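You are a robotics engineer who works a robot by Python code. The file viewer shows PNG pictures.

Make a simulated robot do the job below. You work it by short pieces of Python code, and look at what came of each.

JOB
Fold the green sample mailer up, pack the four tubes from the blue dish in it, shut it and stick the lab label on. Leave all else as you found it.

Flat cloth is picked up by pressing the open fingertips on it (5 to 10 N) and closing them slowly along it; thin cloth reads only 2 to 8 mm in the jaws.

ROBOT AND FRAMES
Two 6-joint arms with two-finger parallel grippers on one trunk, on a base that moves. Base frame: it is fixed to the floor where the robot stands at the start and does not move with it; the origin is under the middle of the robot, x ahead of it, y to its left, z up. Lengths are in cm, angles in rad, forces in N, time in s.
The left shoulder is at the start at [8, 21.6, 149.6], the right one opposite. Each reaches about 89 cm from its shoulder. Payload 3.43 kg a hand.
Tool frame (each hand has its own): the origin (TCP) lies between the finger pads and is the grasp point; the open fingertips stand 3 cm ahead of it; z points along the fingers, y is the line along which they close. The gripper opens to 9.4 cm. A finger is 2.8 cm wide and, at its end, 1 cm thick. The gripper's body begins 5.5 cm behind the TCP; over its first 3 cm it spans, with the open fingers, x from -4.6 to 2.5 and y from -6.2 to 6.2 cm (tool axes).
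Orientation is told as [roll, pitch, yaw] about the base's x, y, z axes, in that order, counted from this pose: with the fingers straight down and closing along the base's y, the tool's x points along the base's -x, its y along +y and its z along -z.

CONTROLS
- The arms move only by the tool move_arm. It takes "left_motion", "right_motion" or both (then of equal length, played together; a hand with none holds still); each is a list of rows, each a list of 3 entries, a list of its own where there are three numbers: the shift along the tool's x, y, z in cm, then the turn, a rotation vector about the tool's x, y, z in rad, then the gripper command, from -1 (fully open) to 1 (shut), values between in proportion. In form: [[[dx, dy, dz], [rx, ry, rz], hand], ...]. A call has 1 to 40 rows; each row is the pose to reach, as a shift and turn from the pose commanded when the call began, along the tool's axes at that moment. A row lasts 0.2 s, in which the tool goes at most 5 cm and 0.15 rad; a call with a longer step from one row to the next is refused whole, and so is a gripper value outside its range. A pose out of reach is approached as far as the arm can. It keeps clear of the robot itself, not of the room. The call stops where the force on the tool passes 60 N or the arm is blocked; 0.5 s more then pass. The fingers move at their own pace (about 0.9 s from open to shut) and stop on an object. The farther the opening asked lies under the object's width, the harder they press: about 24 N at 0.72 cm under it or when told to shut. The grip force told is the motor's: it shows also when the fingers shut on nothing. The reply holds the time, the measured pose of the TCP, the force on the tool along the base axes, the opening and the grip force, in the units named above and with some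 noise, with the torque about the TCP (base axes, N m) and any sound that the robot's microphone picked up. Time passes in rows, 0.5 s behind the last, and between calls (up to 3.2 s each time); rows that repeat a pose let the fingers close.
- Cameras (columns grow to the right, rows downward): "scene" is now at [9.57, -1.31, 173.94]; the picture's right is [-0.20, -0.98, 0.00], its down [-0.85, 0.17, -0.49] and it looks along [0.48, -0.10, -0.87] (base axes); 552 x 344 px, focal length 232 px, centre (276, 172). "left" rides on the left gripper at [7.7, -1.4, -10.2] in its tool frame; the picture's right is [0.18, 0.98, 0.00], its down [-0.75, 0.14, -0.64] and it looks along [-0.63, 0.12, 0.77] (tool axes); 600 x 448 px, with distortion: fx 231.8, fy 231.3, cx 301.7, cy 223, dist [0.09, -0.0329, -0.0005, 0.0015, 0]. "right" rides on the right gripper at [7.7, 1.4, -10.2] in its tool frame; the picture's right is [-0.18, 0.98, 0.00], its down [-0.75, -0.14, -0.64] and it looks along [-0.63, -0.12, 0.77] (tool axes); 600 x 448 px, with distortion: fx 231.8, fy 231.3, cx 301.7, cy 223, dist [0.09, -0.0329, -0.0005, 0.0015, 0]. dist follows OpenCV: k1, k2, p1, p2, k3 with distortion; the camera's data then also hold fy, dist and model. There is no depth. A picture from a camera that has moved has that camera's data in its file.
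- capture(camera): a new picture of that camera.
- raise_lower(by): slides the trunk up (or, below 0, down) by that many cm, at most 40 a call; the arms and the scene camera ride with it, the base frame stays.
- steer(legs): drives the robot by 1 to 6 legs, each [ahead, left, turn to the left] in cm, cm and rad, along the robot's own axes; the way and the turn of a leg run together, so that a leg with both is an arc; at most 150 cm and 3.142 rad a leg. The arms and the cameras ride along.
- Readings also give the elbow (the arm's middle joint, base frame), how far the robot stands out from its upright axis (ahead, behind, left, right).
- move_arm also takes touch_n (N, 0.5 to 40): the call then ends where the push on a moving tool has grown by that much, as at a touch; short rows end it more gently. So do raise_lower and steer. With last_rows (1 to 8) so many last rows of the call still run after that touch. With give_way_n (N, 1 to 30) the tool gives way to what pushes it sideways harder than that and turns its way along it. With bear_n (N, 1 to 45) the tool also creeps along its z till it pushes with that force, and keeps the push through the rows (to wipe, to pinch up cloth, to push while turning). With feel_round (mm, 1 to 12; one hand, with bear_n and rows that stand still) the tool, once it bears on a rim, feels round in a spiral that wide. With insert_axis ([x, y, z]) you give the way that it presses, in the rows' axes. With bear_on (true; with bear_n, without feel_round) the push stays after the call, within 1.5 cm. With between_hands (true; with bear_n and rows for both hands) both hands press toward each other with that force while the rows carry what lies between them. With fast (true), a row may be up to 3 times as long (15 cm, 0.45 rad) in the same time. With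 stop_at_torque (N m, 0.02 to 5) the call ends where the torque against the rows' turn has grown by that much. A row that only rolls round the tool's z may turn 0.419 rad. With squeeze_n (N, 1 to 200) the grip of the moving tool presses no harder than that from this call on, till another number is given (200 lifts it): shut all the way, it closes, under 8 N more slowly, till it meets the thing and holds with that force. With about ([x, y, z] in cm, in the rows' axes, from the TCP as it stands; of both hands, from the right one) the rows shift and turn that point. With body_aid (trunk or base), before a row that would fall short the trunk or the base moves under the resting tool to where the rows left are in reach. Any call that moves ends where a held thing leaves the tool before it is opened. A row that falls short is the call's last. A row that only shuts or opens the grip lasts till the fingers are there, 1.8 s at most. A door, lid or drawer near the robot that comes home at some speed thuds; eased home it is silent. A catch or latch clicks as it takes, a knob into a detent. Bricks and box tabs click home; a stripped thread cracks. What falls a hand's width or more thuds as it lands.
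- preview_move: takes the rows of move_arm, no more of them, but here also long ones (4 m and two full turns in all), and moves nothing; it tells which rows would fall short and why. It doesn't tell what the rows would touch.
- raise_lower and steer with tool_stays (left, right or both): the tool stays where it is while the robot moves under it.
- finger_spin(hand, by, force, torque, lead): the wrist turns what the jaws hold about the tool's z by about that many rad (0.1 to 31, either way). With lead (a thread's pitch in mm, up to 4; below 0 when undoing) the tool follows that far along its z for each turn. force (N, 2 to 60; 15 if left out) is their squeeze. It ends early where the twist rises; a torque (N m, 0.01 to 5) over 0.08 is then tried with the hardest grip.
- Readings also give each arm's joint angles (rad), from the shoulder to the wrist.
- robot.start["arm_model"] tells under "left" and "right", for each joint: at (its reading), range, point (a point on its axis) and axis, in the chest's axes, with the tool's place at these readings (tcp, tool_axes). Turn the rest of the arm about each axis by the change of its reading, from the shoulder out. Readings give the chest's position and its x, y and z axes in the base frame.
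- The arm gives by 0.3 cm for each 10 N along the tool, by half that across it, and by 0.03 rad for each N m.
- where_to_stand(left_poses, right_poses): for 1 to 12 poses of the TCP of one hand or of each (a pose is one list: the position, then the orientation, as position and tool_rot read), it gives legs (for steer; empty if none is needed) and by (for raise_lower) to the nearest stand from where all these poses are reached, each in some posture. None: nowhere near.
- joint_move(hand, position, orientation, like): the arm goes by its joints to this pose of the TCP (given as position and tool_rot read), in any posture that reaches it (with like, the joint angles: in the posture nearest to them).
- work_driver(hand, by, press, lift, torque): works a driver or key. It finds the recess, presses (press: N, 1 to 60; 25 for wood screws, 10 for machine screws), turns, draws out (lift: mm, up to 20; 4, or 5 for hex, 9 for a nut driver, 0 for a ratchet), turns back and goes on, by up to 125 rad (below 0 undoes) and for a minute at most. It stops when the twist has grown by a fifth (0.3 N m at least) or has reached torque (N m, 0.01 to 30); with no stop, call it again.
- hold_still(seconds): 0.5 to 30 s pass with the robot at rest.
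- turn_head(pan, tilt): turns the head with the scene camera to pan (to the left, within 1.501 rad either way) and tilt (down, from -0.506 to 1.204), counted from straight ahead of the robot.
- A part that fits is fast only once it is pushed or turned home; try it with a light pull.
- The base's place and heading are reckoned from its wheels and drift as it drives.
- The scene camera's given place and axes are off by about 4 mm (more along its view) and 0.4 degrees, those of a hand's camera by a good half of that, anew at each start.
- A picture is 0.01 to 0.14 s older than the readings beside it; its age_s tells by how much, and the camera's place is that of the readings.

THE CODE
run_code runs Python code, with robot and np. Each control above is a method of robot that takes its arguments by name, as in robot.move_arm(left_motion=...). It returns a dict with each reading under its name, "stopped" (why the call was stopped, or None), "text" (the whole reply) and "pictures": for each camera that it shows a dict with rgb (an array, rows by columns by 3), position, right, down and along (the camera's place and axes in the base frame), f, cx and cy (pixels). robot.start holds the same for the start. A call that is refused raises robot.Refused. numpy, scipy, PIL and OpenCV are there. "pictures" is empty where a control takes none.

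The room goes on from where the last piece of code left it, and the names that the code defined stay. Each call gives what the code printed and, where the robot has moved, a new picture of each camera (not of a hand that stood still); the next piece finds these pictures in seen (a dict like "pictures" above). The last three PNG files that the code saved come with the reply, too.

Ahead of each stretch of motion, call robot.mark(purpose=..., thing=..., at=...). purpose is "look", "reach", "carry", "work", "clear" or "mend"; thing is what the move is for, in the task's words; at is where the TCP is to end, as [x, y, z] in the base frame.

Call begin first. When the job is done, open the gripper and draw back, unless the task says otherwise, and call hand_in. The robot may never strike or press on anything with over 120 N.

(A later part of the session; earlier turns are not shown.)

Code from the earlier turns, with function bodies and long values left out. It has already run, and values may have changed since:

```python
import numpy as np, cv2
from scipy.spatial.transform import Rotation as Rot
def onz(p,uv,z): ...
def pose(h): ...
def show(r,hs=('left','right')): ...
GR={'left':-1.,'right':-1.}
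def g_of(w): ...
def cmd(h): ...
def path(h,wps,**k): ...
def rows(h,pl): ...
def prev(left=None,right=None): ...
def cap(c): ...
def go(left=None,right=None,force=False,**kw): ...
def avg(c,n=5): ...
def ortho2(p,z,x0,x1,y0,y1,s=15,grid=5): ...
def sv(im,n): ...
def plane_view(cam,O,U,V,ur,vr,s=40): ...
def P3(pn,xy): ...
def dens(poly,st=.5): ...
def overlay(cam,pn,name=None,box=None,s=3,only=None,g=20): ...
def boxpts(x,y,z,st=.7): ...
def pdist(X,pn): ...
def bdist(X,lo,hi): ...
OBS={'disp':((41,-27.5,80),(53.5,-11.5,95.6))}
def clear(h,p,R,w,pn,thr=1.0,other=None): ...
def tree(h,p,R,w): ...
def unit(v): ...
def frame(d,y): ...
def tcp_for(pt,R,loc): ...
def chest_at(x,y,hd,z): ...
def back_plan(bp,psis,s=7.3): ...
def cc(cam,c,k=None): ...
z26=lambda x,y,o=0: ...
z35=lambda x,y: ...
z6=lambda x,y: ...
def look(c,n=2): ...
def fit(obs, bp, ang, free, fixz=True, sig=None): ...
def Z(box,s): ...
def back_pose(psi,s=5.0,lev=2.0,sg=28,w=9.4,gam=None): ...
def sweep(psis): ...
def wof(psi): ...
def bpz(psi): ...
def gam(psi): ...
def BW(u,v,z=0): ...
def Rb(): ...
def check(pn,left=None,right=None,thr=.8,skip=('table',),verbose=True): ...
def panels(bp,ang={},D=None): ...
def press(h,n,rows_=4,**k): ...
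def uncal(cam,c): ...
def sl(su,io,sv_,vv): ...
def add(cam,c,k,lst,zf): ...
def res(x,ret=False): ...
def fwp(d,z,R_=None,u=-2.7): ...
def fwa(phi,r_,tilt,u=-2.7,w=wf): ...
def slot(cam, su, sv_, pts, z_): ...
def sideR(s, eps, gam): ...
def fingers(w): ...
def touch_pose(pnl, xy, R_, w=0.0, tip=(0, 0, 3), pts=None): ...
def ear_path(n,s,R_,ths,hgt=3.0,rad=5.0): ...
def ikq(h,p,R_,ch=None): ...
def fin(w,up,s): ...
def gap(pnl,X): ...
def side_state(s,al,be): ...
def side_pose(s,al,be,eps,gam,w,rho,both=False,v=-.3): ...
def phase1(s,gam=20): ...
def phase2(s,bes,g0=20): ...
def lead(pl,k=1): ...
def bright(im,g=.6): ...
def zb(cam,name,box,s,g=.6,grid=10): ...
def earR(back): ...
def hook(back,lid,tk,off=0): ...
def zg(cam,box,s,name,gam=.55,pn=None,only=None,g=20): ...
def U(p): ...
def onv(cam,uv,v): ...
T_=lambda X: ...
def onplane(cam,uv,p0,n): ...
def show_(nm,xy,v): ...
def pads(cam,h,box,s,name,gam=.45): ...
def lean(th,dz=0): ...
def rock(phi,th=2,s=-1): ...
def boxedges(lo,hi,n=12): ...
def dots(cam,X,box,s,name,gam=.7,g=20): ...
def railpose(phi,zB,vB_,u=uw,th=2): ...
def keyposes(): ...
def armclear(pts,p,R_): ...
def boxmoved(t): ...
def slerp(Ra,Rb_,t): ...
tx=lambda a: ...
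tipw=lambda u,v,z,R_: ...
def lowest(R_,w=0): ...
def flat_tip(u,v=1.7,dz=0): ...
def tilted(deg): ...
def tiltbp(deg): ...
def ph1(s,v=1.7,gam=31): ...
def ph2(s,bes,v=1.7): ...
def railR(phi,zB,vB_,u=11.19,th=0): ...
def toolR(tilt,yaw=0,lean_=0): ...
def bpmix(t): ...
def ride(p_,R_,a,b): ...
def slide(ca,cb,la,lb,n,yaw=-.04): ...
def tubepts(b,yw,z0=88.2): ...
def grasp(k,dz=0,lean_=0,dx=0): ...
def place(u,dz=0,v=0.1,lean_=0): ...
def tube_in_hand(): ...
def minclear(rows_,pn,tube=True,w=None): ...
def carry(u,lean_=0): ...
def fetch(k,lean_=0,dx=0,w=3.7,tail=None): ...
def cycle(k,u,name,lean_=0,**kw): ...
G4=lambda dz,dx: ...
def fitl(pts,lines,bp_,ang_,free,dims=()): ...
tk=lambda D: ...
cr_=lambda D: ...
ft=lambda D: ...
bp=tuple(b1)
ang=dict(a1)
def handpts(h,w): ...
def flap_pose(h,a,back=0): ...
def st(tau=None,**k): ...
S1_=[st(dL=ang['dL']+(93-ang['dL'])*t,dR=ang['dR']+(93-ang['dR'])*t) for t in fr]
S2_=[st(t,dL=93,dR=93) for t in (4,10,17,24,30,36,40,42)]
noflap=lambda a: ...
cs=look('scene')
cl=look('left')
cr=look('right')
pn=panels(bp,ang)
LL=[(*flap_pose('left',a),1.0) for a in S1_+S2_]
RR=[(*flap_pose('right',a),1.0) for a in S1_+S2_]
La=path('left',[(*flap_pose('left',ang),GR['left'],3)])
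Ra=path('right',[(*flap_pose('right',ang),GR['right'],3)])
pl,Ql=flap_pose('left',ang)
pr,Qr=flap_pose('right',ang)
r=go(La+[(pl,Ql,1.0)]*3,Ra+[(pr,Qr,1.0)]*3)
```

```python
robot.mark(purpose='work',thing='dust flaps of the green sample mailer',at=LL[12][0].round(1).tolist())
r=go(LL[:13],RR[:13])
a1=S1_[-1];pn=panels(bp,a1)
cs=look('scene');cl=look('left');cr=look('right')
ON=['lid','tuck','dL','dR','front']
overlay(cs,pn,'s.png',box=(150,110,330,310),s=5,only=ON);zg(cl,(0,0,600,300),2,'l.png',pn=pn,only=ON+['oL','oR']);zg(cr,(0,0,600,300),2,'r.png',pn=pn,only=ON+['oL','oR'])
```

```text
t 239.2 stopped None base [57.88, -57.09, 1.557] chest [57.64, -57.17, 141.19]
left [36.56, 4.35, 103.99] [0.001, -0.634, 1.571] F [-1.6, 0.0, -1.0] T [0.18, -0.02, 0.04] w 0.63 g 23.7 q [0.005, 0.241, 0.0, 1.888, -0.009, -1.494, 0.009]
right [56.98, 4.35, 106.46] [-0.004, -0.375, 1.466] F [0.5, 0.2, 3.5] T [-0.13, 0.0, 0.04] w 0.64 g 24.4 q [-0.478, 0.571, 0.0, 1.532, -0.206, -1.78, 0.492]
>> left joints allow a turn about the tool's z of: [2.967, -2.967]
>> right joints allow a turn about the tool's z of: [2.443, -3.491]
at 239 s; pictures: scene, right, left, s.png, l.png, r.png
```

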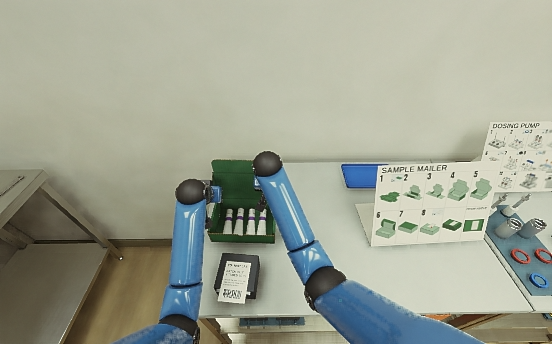

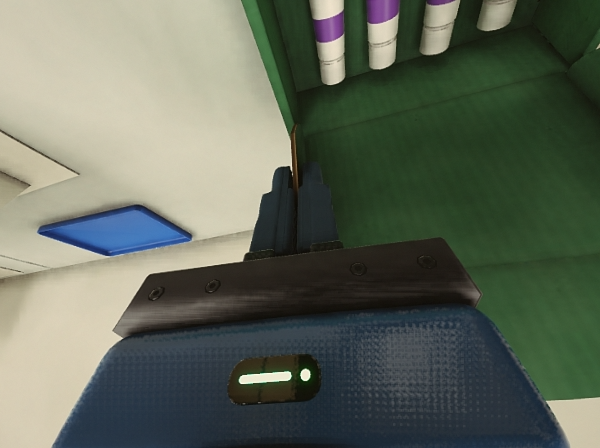

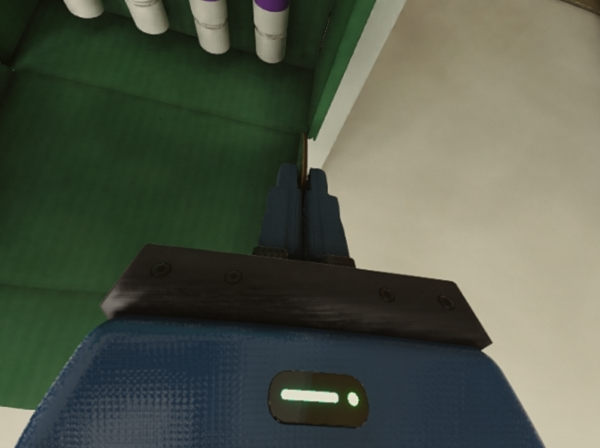

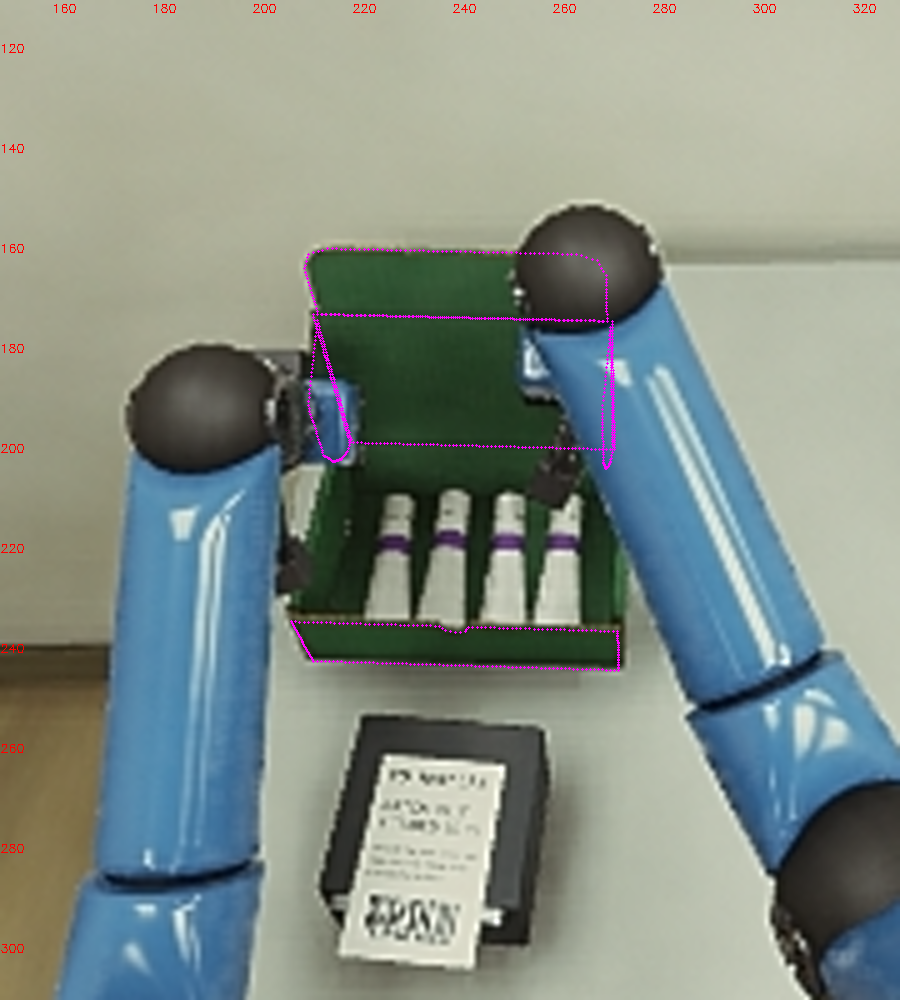

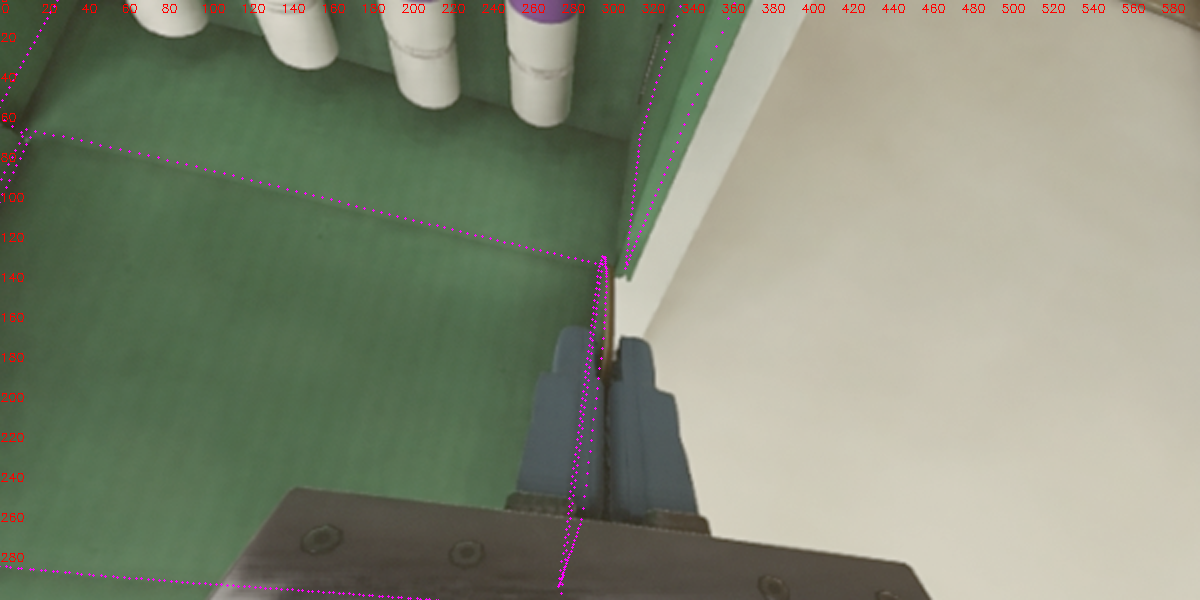

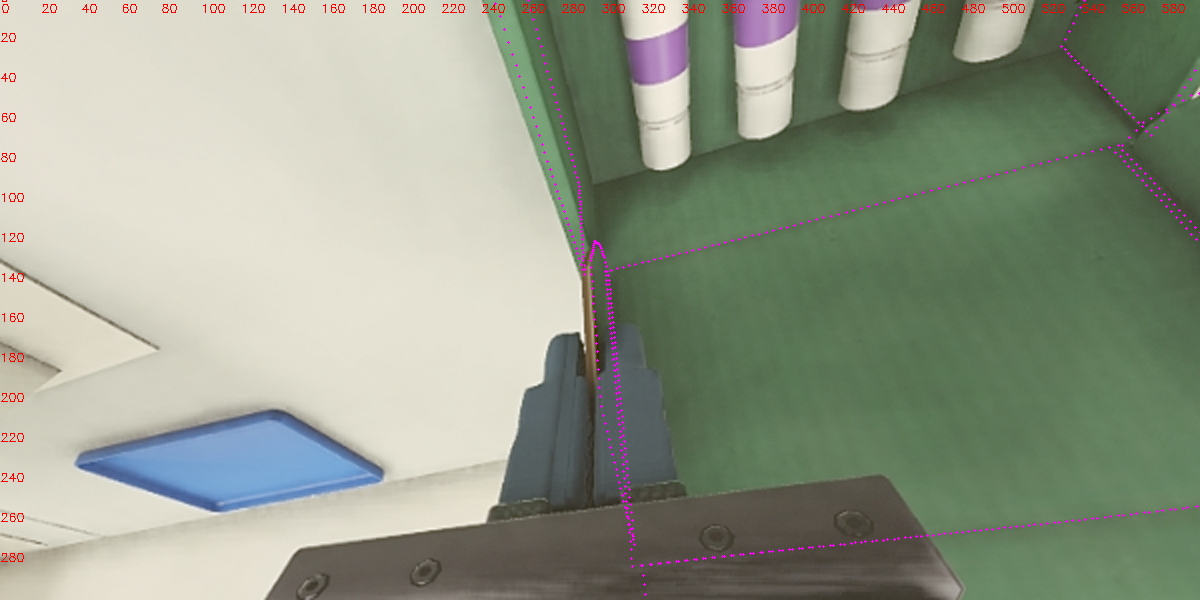

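```python
print(OBS)
for uv in [(219.5,254),(256,256),(257.5,263),(253,291),(211.5,288)]:
    print(uv,[onz(cs,uv,z).round(1) for z in (95,)])
H=handpts('left',.6)['cam'];print(H.min(0),H.max(0))
def lowered(dx,dy):
    out={}
    for h in ('left','right'):
        X=[]
        n=len(S2_)
        for i,a in enumerate(S2_):
            f=min(1,(i+1)/(n-2));f=f*f*(3-2*f)
            p,Q=flap_pose(h,a);X.append((p+f*np.array([dx,dy,0]),Q,1.0))
        out[h]=X
    return out
for dx,dy in[(0,0),(0,2.5),(0,4)]:
    o=lowered(dx,dy)
    for h in o:
        p,Q,_=o[h][-1];H=handpts(h,.63)
        print(dx,dy,h,{k:round(float(min(bdist(H[k]@Q_.T+p_,*OBS['disp']).min() for p_,Q_,_ in o[h])),1) for k in H},(H['cam']@Q.T+p).min(0).round(1),(H['cam']@Q.T+p).max(0).round(1))
```

```text
{'disp': ((41, -27.5, 80), (53.3, -12.3, 95.2))}
(219.5, 254) [array([ 40.2, -12.5,  95. ])]
(256, 256) [array([ 52. , -13.4,  95. ])]
(257.5, 263) [array([ 52.6, -15.7,  95. ])]
(253, 291) [array([ 51.6, -23.9,  95. ])]
(211.5, 288) [array([ 39.4, -22.9,  95. ])]
[  3.5    -3.256 -13.   ] [10.514  0.192 -9.15 ]
0 0 left {'f+': 8.5, 'f-': 7.5, 'body': 1.6, 'cam': 1.1} [ 36.3 -14.5  89.7] [ 39.9 -10.8  97. ]
0 0 right {'f+': 8.2, 'f-': 8.6, 'body': 6.1, 'cam': 1.0} [ 52.  -17.1  95.9] [ 55.7 -12.6 103. ]
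0 2.5 left {'f+': 10.6, 'f-': 9.7, 'body': 2.1, 'cam': 1.6} [ 36.3 -12.   89.7] [39.9 -8.3 97. ]
0 2.5 right {'f+': 10.0, 'f-': 10.2, 'body': 6.8, 'cam': 1.0} [ 52.  -14.6  95.9] [ 55.7 -10.1 103. ]
0 4 left {'f+': 11.9, 'f-': 11.2, 'body': 2.2, 'cam': 2.4} [ 36.3 -10.5  89.7] [39.9 -6.8 97. ]
0 4 right {'f+': 11.2, 'f-': 11.4, 'body': 7.5, 'cam': 1.0} [ 52.  -13.1  95.9] [ 55.7  -8.6 103. ]
at 239 s; pictures: none, as the robot has not moved
```

```python
OBS['disp']=((39.3,-27.5,80),(53.3,-12.2,95.2))
sh=Rb()@np.array([0,4.5,0])
def lowered2():
    out={}
    for h in ('left','right'):
        X=[];n=len(S2_)
        for i,a in enumerate(S2_):
            f=min(1,(i+1)/(n-2));f=f*f*(3-2*f)
            p,Q=flap_pose(h,a);X.append((p+f*sh,Q,1.0))
        out[h]=X
    return out
o=lowered2()
for h in o:
    H=handpts(h,.63);print(h,{k:round(float(min(bdist(H[k]@Q_.T+p_,*OBS['disp']).min() for p_,Q_,_ in o[h])),1) for k in H})
robot.mark(purpose='work',thing='lid of the green sample mailer',at=o['left'][-1][0].round(1).tolist())
r=go(o['left'],o['right'],touch_n=12)
bp_old=bp;bp=(bp[0]+sh[0],bp[1]+sh[1],*bp[2:]);ang=dict(S2_[-1]);pn=panels(bp,ang)
cs=look('scene');cl=look('left');cr=look('right')
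overlay(cs,pn,'s.png',box=(150,110,330,310),s=5,only=ON);zg(cl,(0,0,600,300),2,'l.png',pn=pn,only=ON+['oL','oR']);zg(cr,(0,0,600,300),2,'r.png',pn=pn,only=ON+['oL','oR'])
```

```text
left {'f+': 11.6, 'f-': 11.2, 'body': 2.0, 'cam': 2.2}
right {'f+': 11.5, 'f-': 11.7, 'body': 7.7, 'cam': 1.1}
t 242.5 stopped None base [57.89, -57.08, 1.557] chest [57.68, -57.08, 141.11]
left [36.85, 4.56, 97.65] [-0.191, -1.361, 1.751] F [-2.7, 1.0, 1.8] T [0.23, -0.02, 0.15] w 0.63 g 23.9 q [0.009, -0.059, 0.0, 1.66, 0.038, -0.236, 0.0]
right [57.06, 2.56, 100.23] [0.077, -1.105, 1.409] F [3.3, 0.1, 2.3] T [0.05, 0.12, -0.02] w 0.64 g 24.4 q [-0.625, 0.164, 0.0, 1.632, -0.763, -0.956, 0.892]
>> left joints allow a turn about the tool's z of: [2.967, -2.967]
>> right joints allow a turn about the tool's z of: [2.094, -3.84]
at 242 s; pictures: scene, right, left, s.png, l.png, r.png
```

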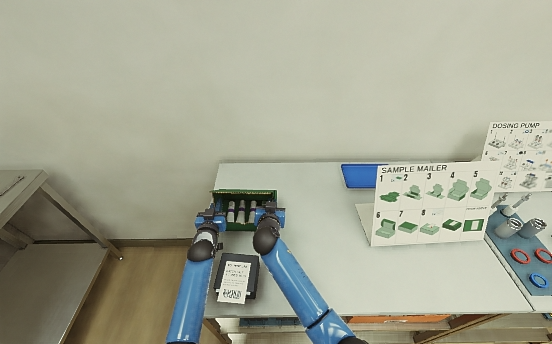

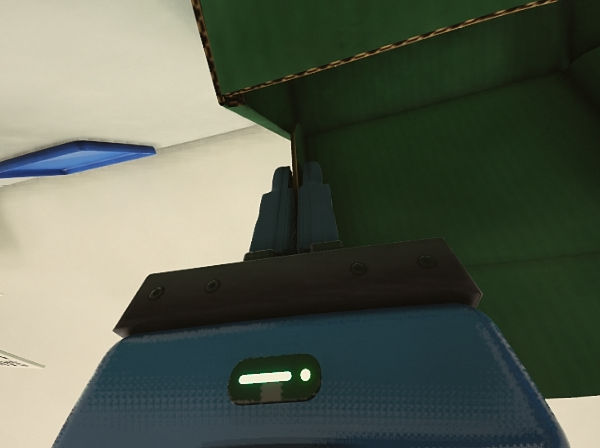

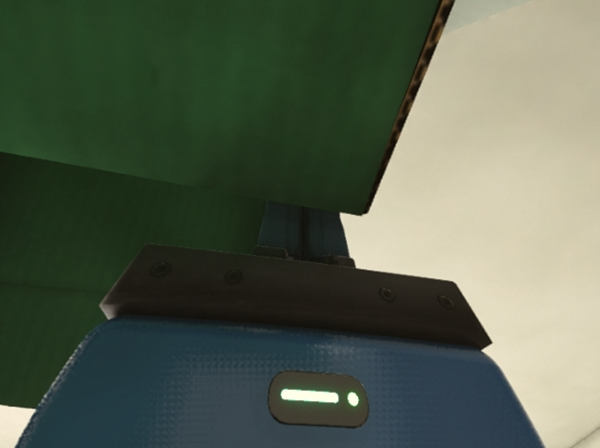

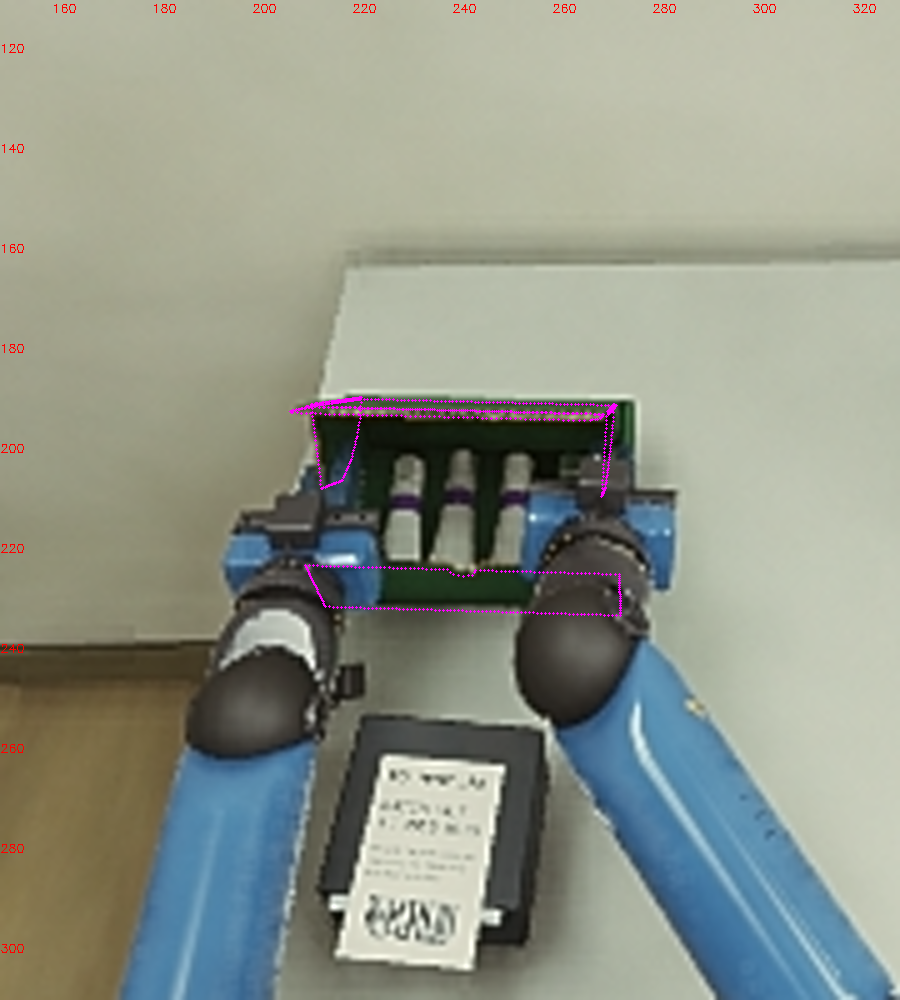

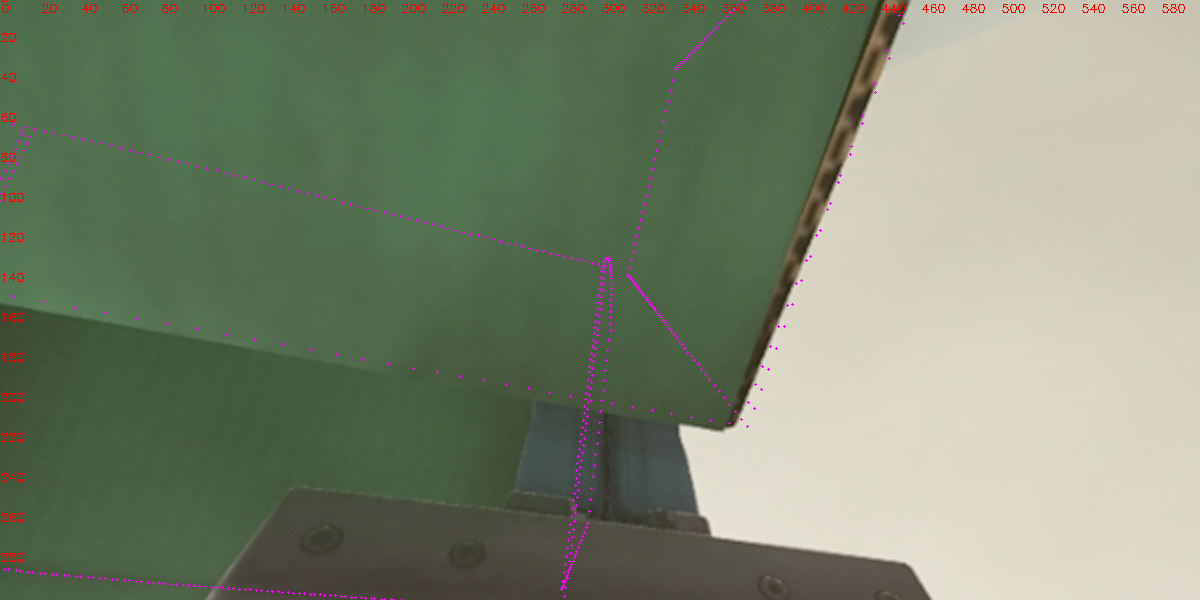

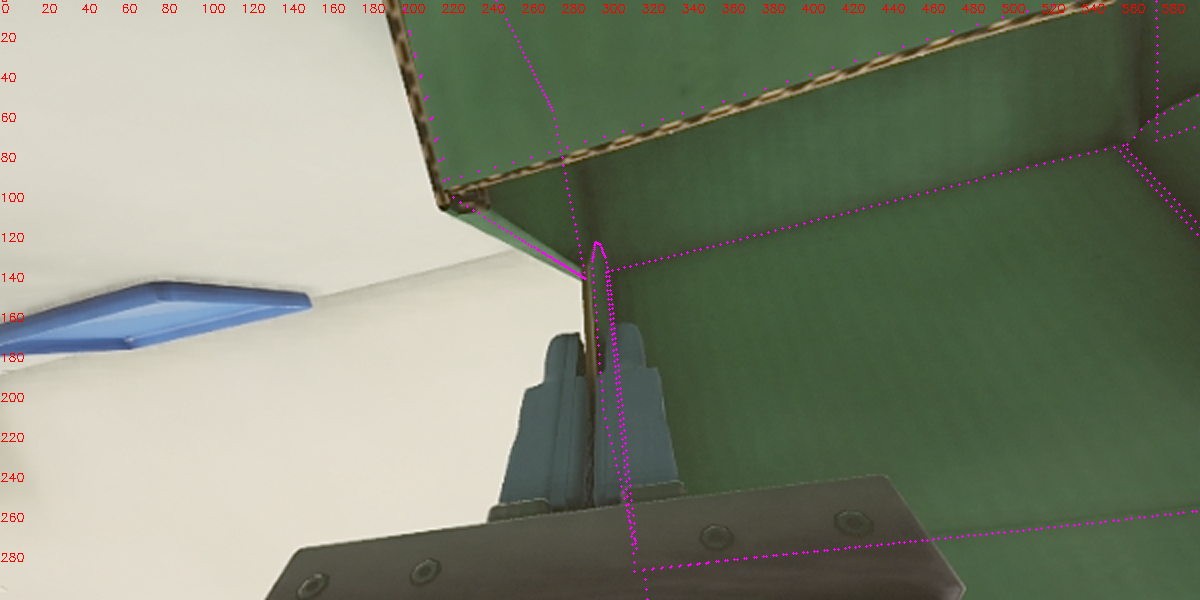

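```python
pr,Qr=cmd('right')
def tk(phi,tilt,u=-5,d=4.4,lean_=-25):
    Q=toolR(tilt,-.05,lean_);return touch_pose(panels(bp,st(tuck=phi))['tuck'],(u,d),Q),Q
print('tuck frame x axis',pn['tuck'][0][:,0].round(2), 'crease',U(P3(pn['tuck'],(0,0))).round(1),'tip',U(P3(pn['tuck'],(0,6.36))).round(1))
phis=[-14,0,12,24,36,48,60,72,82,90]
TK=[tk(ph,18+12*max(ph,0)/90) for ph in phis]
for ph,(p,Q) in zip(phis,TK): print(ph,p.round(1),U(p+3*Q[:,2]).round(1))
# left hand vs tuck
pL,QL=pose('left')
for ph in (80,85,90,95,100):
    t_=panels(bp,st(tuck=ph))['tuck'];print(ph,{k:round(float(pdist(X@QL.T+pL,t_).min()),1) for k,X in handpts('left',.63).items()})
check([noflap(st(tuck=max(ph,0))) for ph in phis],right=[(p,Q,1.0) for p,Q in TK])
```

```text
tuck frame x axis [ 1.   -0.05  0.  ] crease [ 0.  -2.1 17.5] tip [ 0.  -6.4 22.2]
-14 [ 43.    3.4 113.1] [-5.  -2.6 22.3]
0 [ 42.9   2.2 112.8] [-5.  -3.7 22. ]
12 [ 42.9   1.2 112.2] [-5.  -4.6 21.5]
24 [ 42.8   0.4 111.5] [-5.  -5.4 20.7]
36 [ 42.8  -0.3 110.5] [-5.  -6.  19.8]
48 [ 42.7  -0.8 109.4] [-5.  -6.4 18.7]
60 [ 42.7  -0.9 108.1] [-5.  -6.5 17.5]
72 [ 42.7  -0.7 106.9] [-5.  -6.2 16.3]
82 [ 42.7  -0.6 106.3] [-5.  -6.  15.7]
90 [ 42.7  -0.4 105.8] [-5.  -5.8 15.2]
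80 {'f+': 2.7, 'f-': 2.2, 'body': 0.9, 'cam': 8.6}
85 {'f+': 2.4, 'f-': 1.8, 'body': 0.6, 'cam': 8.6}
90 {'f+': 2.1, 'f-': 1.4, 'body': 0.6, 'cam': 8.6}
95 {'f+': 1.9, 'f-': 1.2, 'body': 1.1, 'cam': 8.7}
100 {'f+': 1.7, 'f-': 0.9, 'body': 1.6, 'cam': 8.9}
1 right [ 42.9   2.2 112.8] ['f+/tuck 0.5', 'f-/tuck 0.2']
2 right [ 42.9   1.2 112.2] ['f+/tuck 0.6', 'f-/tuck 0.2']
3 right [ 42.8   0.4 111.5] ['f+/tuck 0.6', 'f-/tuck 0.2']
4 right [ 42.8  -0.3 110.5] ['f+/tuck 0.7', 'f-/tuck 0.2']
5 right [ 42.7  -0.8 109.4] ['f+/tuck 0.7', 'f-/tuck 0.2']
6 right [ 42.7  -0.9 108.1] ['f+/tuck 0.7', 'f-/tuck 0.2']
7 right [ 42.7  -0.7 106.9] ['f+/tuck 0.6', 'f-/tuck 0.2', 'f-/otherhand 2.1']
8 right [ 42.7  -0.6 106.3] ['f+/tuck 0.6', 'f+/otherhand 1.9', 'f-/tuck 0.2', 'f-/otherhand 1.6']
9 right [ 42.7  -0.4 105.8] ['f+/tuck 0.6', 'f+/otherhand 1.4', 'f-/tuck 0.2', 'f-/otherhand 1.3']
n 10 {'right': array([-0.67,  0.44,  1.63, -0.05, -1.4 ,  0.82])}
at 242 s; pictures: none, as the robot has not moved
```

```python
phis=[-14,0,12,24,36,48,60,72,82,89]
TK=[tk(ph,18+12*max(ph,0)/90,u=-3.8) for ph in phis]
from scipy.interpolate import CubicSpline
from scipy.spatial.transform import RotationSpline
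def flow(h,wps,step=3.3,rstep=.125,start=None):
    # smooth path through way points (p,R,g)
    p0,Q0=start[:2] if start else cmd(h);g0=start[2] if start else GR[h]
    W=[(np.array(p0,float),Q0,g0)]+[(np.array(w[0],float),w[1],w[2]) for w in wps]
    T=[0]
    for a,b in zip(W,W[1:]):T.append(T[-1]+max(np.linalg.norm(b[0]-a[0])/step,np.linalg.norm(Rot.from_matrix(a[1].T@b[1]).as_rotvec())/rstep,.3))
    from scipy.interpolate import PchipInterpolator
    P_=PchipInterpolator(T,[w[0] for w in W]);n=int(np.ceil(T[-1]))
    out=[]
    for t in np.linspace(0,T[-1],n+1)[1:]:
        i=min(np.searchsorted(T,t,'right')-1,len(T)-2);f=(t-T[i])/(T[i+1]-T[i])
        out.append((P_(t),slerp(W[i][1],W[i+1][1],f),W[i][2]+f*(W[i+1][2]-W[i][2])))
    return out
g2=g_of(2.2)
Rw=[(pr,Qr,g2)]*2
w1=(pr-Qr[:,2]*4.0,Qr,g2)
Q2=slerp(Qr,TK[0][1],.2);w2=(tcp_for(BW(9.5,-9.5,16.0),Q2,(0,0,3)),Q2,g2)
Q3=slerp(Qr,TK[0][1],.6);w3=(tcp_for(BW(5,-9.3,23.5),Q3,(0,0,3)),Q3,1.0)
Q4=slerp(Qr,TK[0][1],.85);w4=(tcp_for(BW(0,-6.0,25.0),Q4,(0,0,3)),Q4,1.0)
Rp=Rw+flow('right',[w1,w2,w3,w4,(*TK[0],1.0)],start=(pr,Qr,g2))
for p,Q,g in Rp:print(U(p+3*Q[:,2]).round(1),round(g,2))
check(panels(bp,ang),right=Rp,thr=.9);prev(right=Rp+[(p,Q,1.0) for p,Q in TK[1:]])
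```

```text
[10.2 -0.8 10.6] 0.53
[10.2 -0.8 10.6] 0.53
[10.2 -3.7 12. ] 0.53
[10.  -6.7 13.6] 0.53
[ 9.6 -9.3 15.5] 0.53
[ 8.8 -9.6 17.9] 0.65
[ 7.2 -9.6 20.9] 0.81
[ 5.4 -9.4 23.2] 0.97
[ 3.1 -8.3 24.4] 1.0
[ 0.4 -6.3 25. ] 1.0
[-1.8 -4.5 24.3] 1.0
[-3.8 -2.6 22.3] 1.0
0 right [ 56.9   2.7 100.2] ['cam/disp 1.1']
1 right [ 56.9   2.7 100.2] ['cam/disp 1.1']
n 12 {'right': array([-0.55,  0.68,  1.52,  0.17, -1.69,  0.72])}
21 rows: every row is in reach
at 242 s; pictures: scene
```

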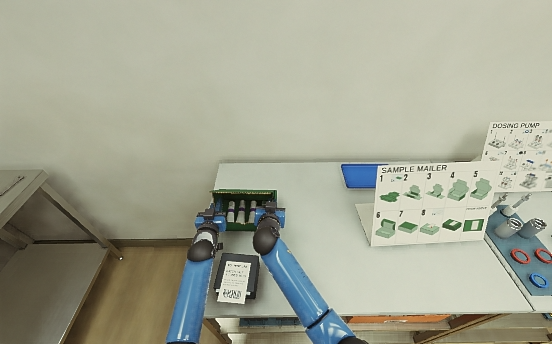

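```python
robot.mark(purpose='reach',thing='tuck flap of the green sample mailer',at=TK[0][0].round(1).tolist())
r=go(right=Rp);show(r,('left',))
pn=panels(bp,ang)
cs=look('scene');cl=look('left');cr=look('right')
overlay(cs,pn,'s.png',box=(150,110,330,310),s=5,only=ON);zg(cl,(0,0,600,300),2,'l.png',pn=pn,only=ON+['oL','oR']);zg(cr,(0,0,600,300),2,'r.png',pn=pn,only=ON+['oL','oR'])
```

```text
t 245.7 stopped None base [57.89, -57.09, 1.559] chest [57.64, -57.12, 141.11]
right [44.29, 3.09, 113.15] [0.456, -0.284, 1.388] F [-0.3, -0.6, -0.4] T [0.0, 0.0, -0.02] w 0.01 g 18.3 q [-0.55, 0.674, 0.0, 1.524, 0.169, -1.688, 0.716]
>> right joints allow a turn about the tool's z of: [2.269, -3.665]
t 245.7 stopped None base [57.89, -57.09, 1.559] chest [57.64, -57.12, 141.11]
left [36.77, 4.52, 97.64] [-0.195, -1.361, 1.75] F [-1.1, -0.8, 2.5] T [0.16, 0.02, -0.01] w 0.63 g 23.9 q [0.01, -0.061, 0.0, 1.66, 0.056, -0.236, -0.016]
>> right joints allow a turn about the tool's z of: [2.269, -3.665]
at 246 s; pictures: scene, right, s.png, l.png, r.png
```

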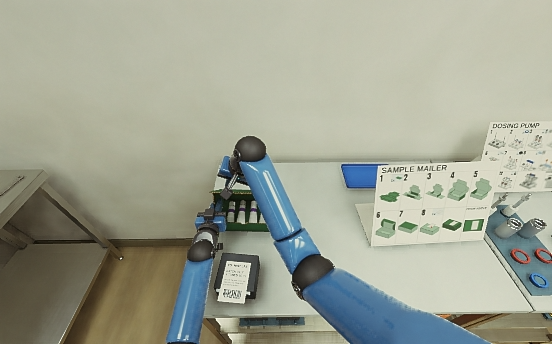

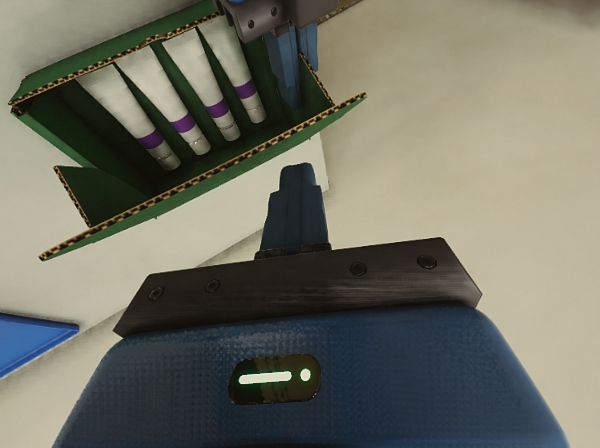

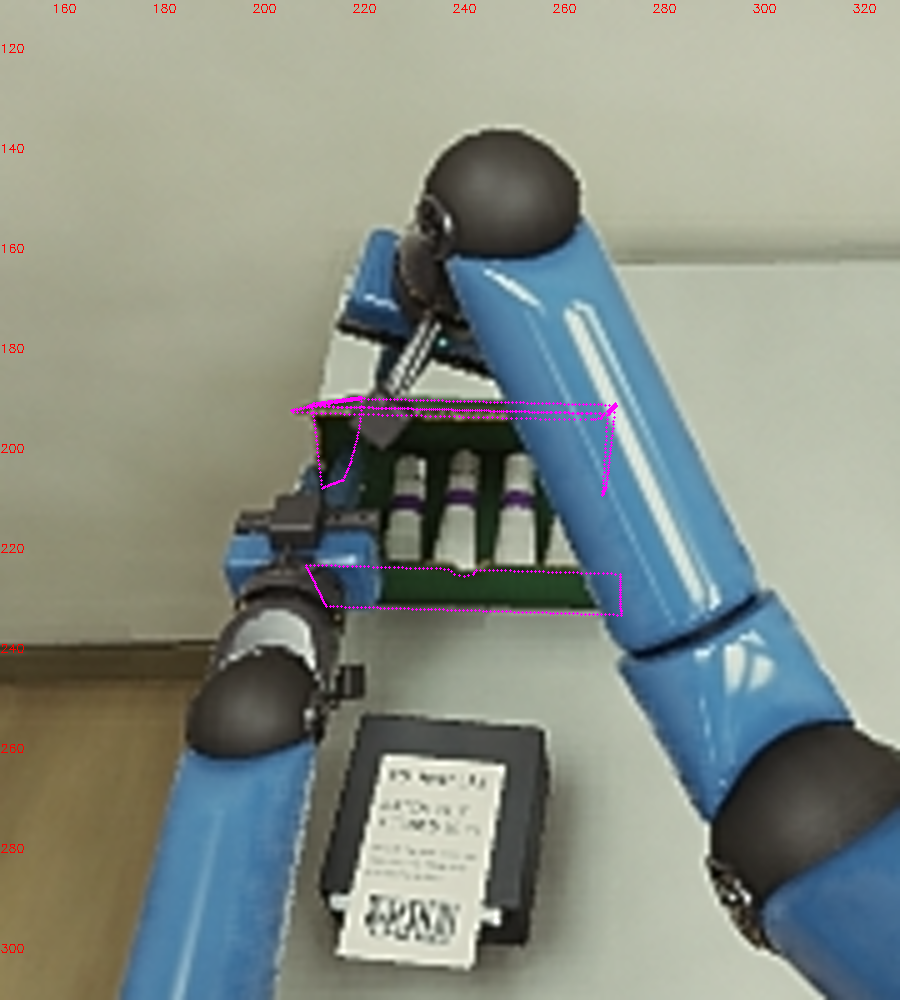

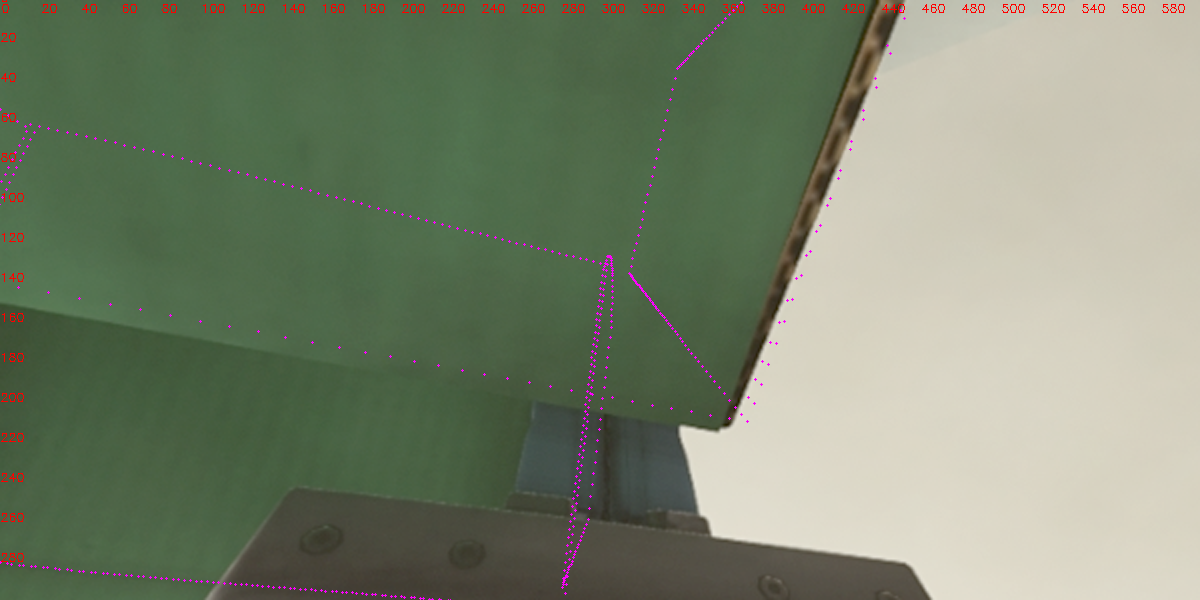

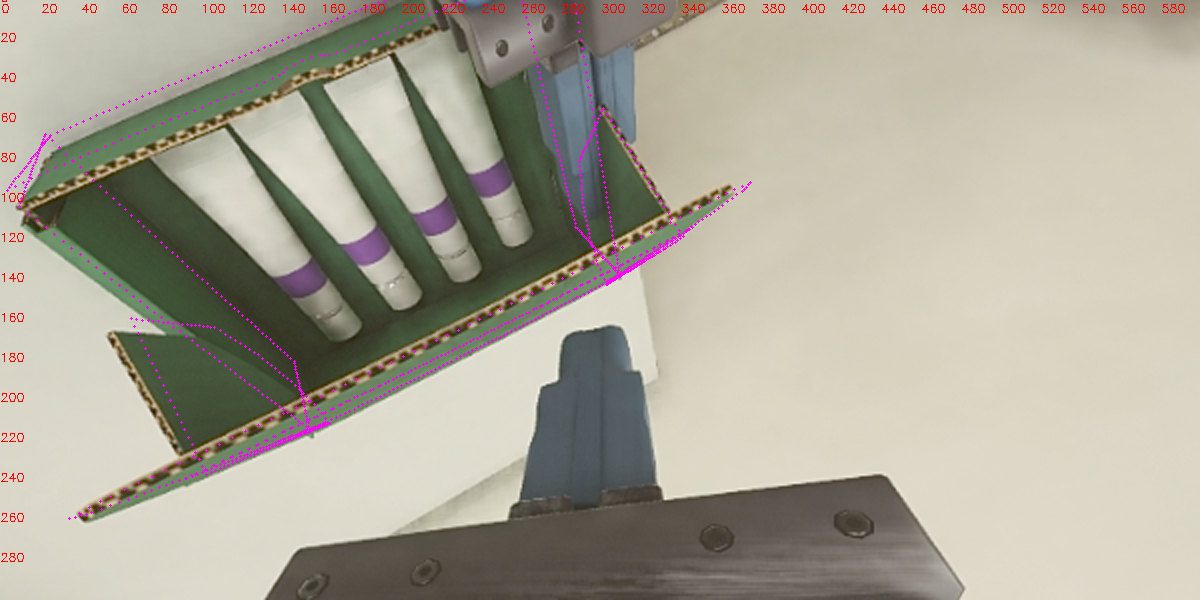

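```python
robot.mark(purpose='work',thing='tuck flap of the green sample mailer',at=TK[-1][0].round(1).tolist())
r=go(right=[(p,Q,1.0) for p,Q in TK[1:]]+[(*TK[-1],1.0)]);show(r,('left',))
pn=panels(bp,st(tuck=89,dR=85))
cs=look('scene');cl=look('left');cr=look('right')
overlay(cs,pn,'s.png',box=(150,110,330,310),s=5,only=ON);zg(cl,(0,0,600,300),2,'l.png',pn=pn,only=ON+['oL','oR']);zg(cr,(0,0,600,300),2,'r.png',pn=pn,only=ON+['oL','oR'])
```

```text
!! right off by [-0.14 -0.04  0.89]
t 247.8 stopped None base [57.89, -57.1, 1.557] chest [57.8, -57.36, 140.97]
right [43.74, -0.53, 106.75] [0.502, -0.479, 1.28] F [3.1, -6.2, 18.5] T [-0.1, 0.03, 0.06] w 0.01 g 18.4 q [-0.656, 0.431, 0.0, 1.67, -0.04, -1.424, 0.801]
>> right joints allow a turn about the tool's z of: [2.094, -3.665]
t 247.8 stopped None base [57.89, -57.1, 1.557] chest [57.8, -57.36, 140.97]
left [36.93, 4.55, 97.12] [-0.19, -1.363, 1.744] F [-2.3, 3.5, -13.5] T [0.5, 0.01, -0.17] w 0.63 g 23.4 q [0.01, -0.058, 0.0, 1.639, 0.075, -0.215, -0.037]
>> right joints allow a turn about the tool's z of: [2.094, -3.665]
at 248 s; pictures: scene, right, left, s.png, l.png, r.png
```

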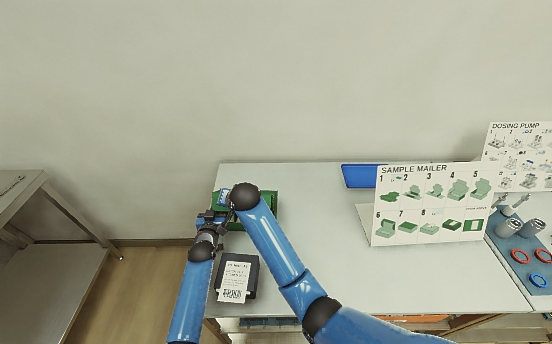

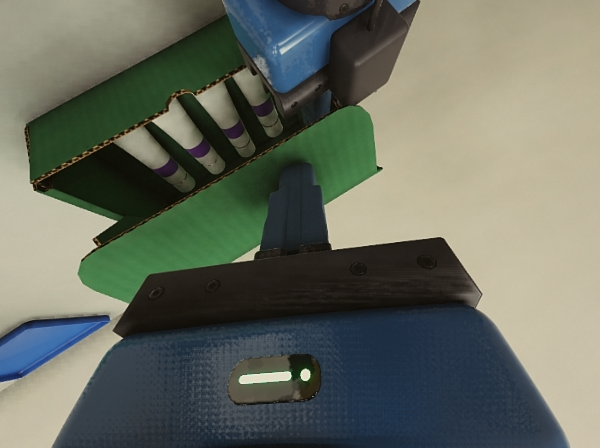

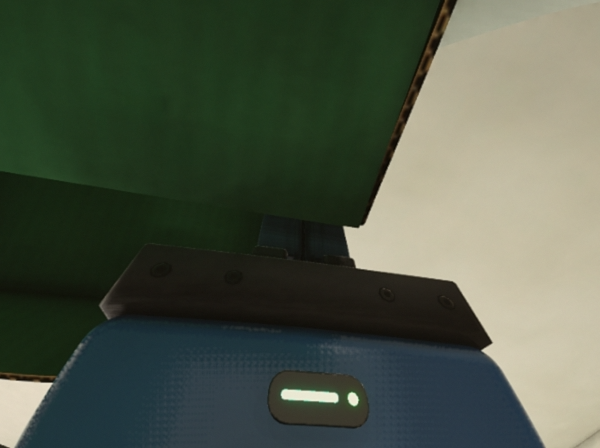

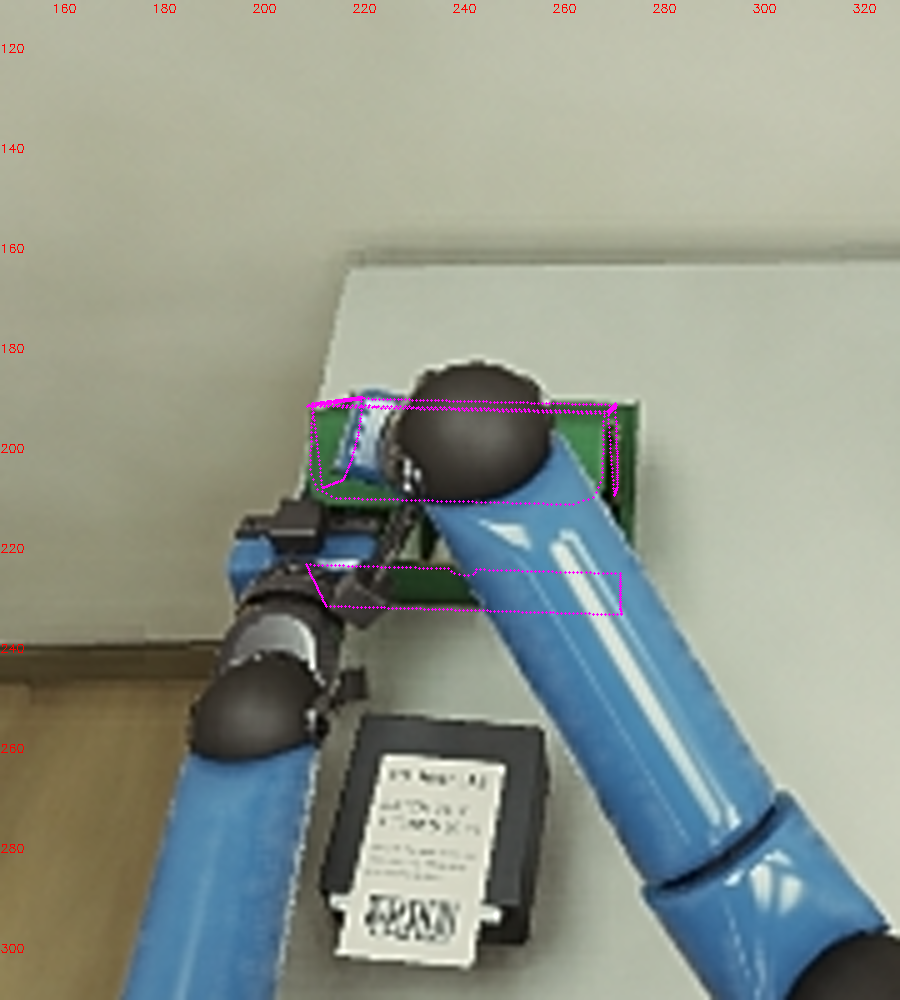

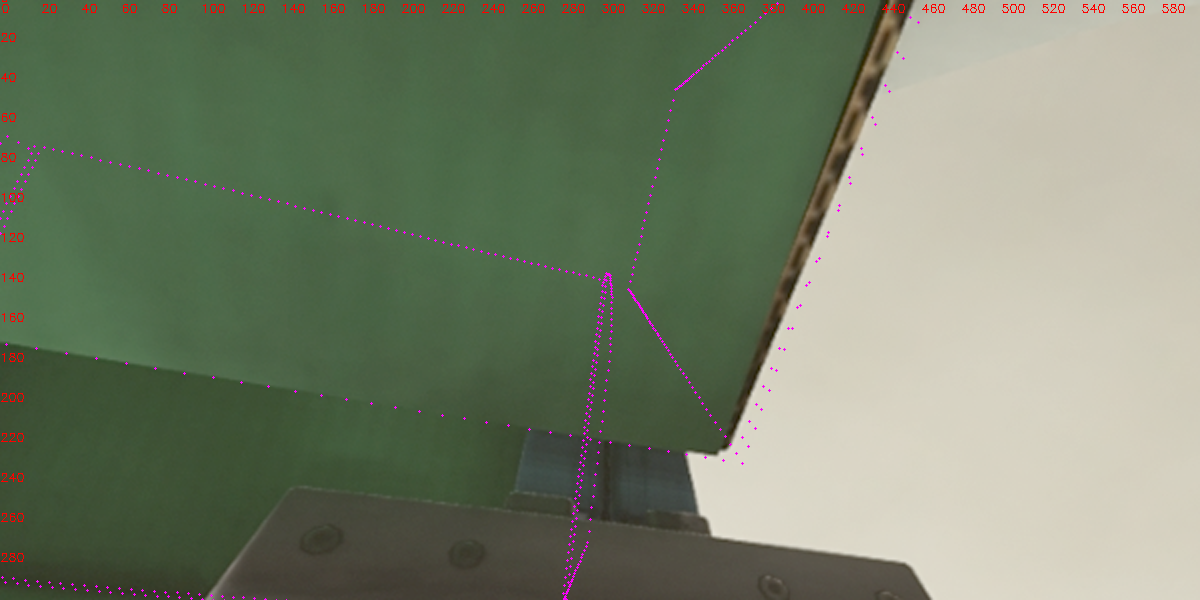

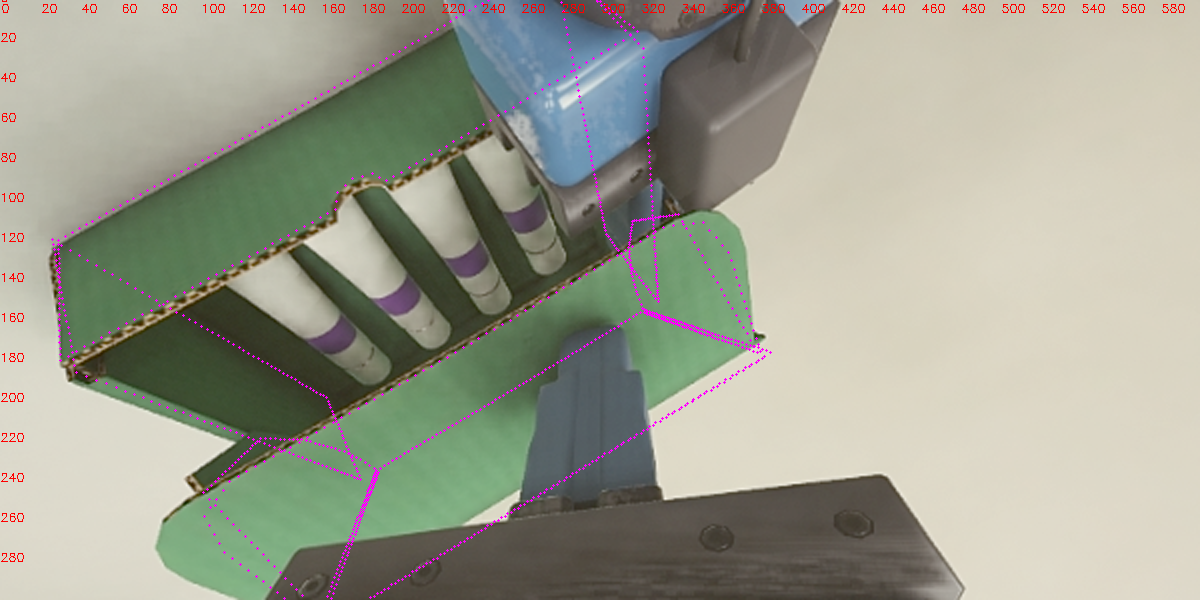

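```python
for ph in (65,75):
    zg(cr,(40,60,420,320),3,'r%d.png'%ph,pn=panels(bp,st(43,tuck=ph,dR=85)),only=['tuck','dR','dL'])
zg(cl,(0,150,420,448),2,'l.png',gam=.45,pn=panels(bp,st(43,tuck=70,dR=85)),only=['tuck','lid'])
```

```text
at 248 s; pictures: r65.png, r75.png, l.png
```

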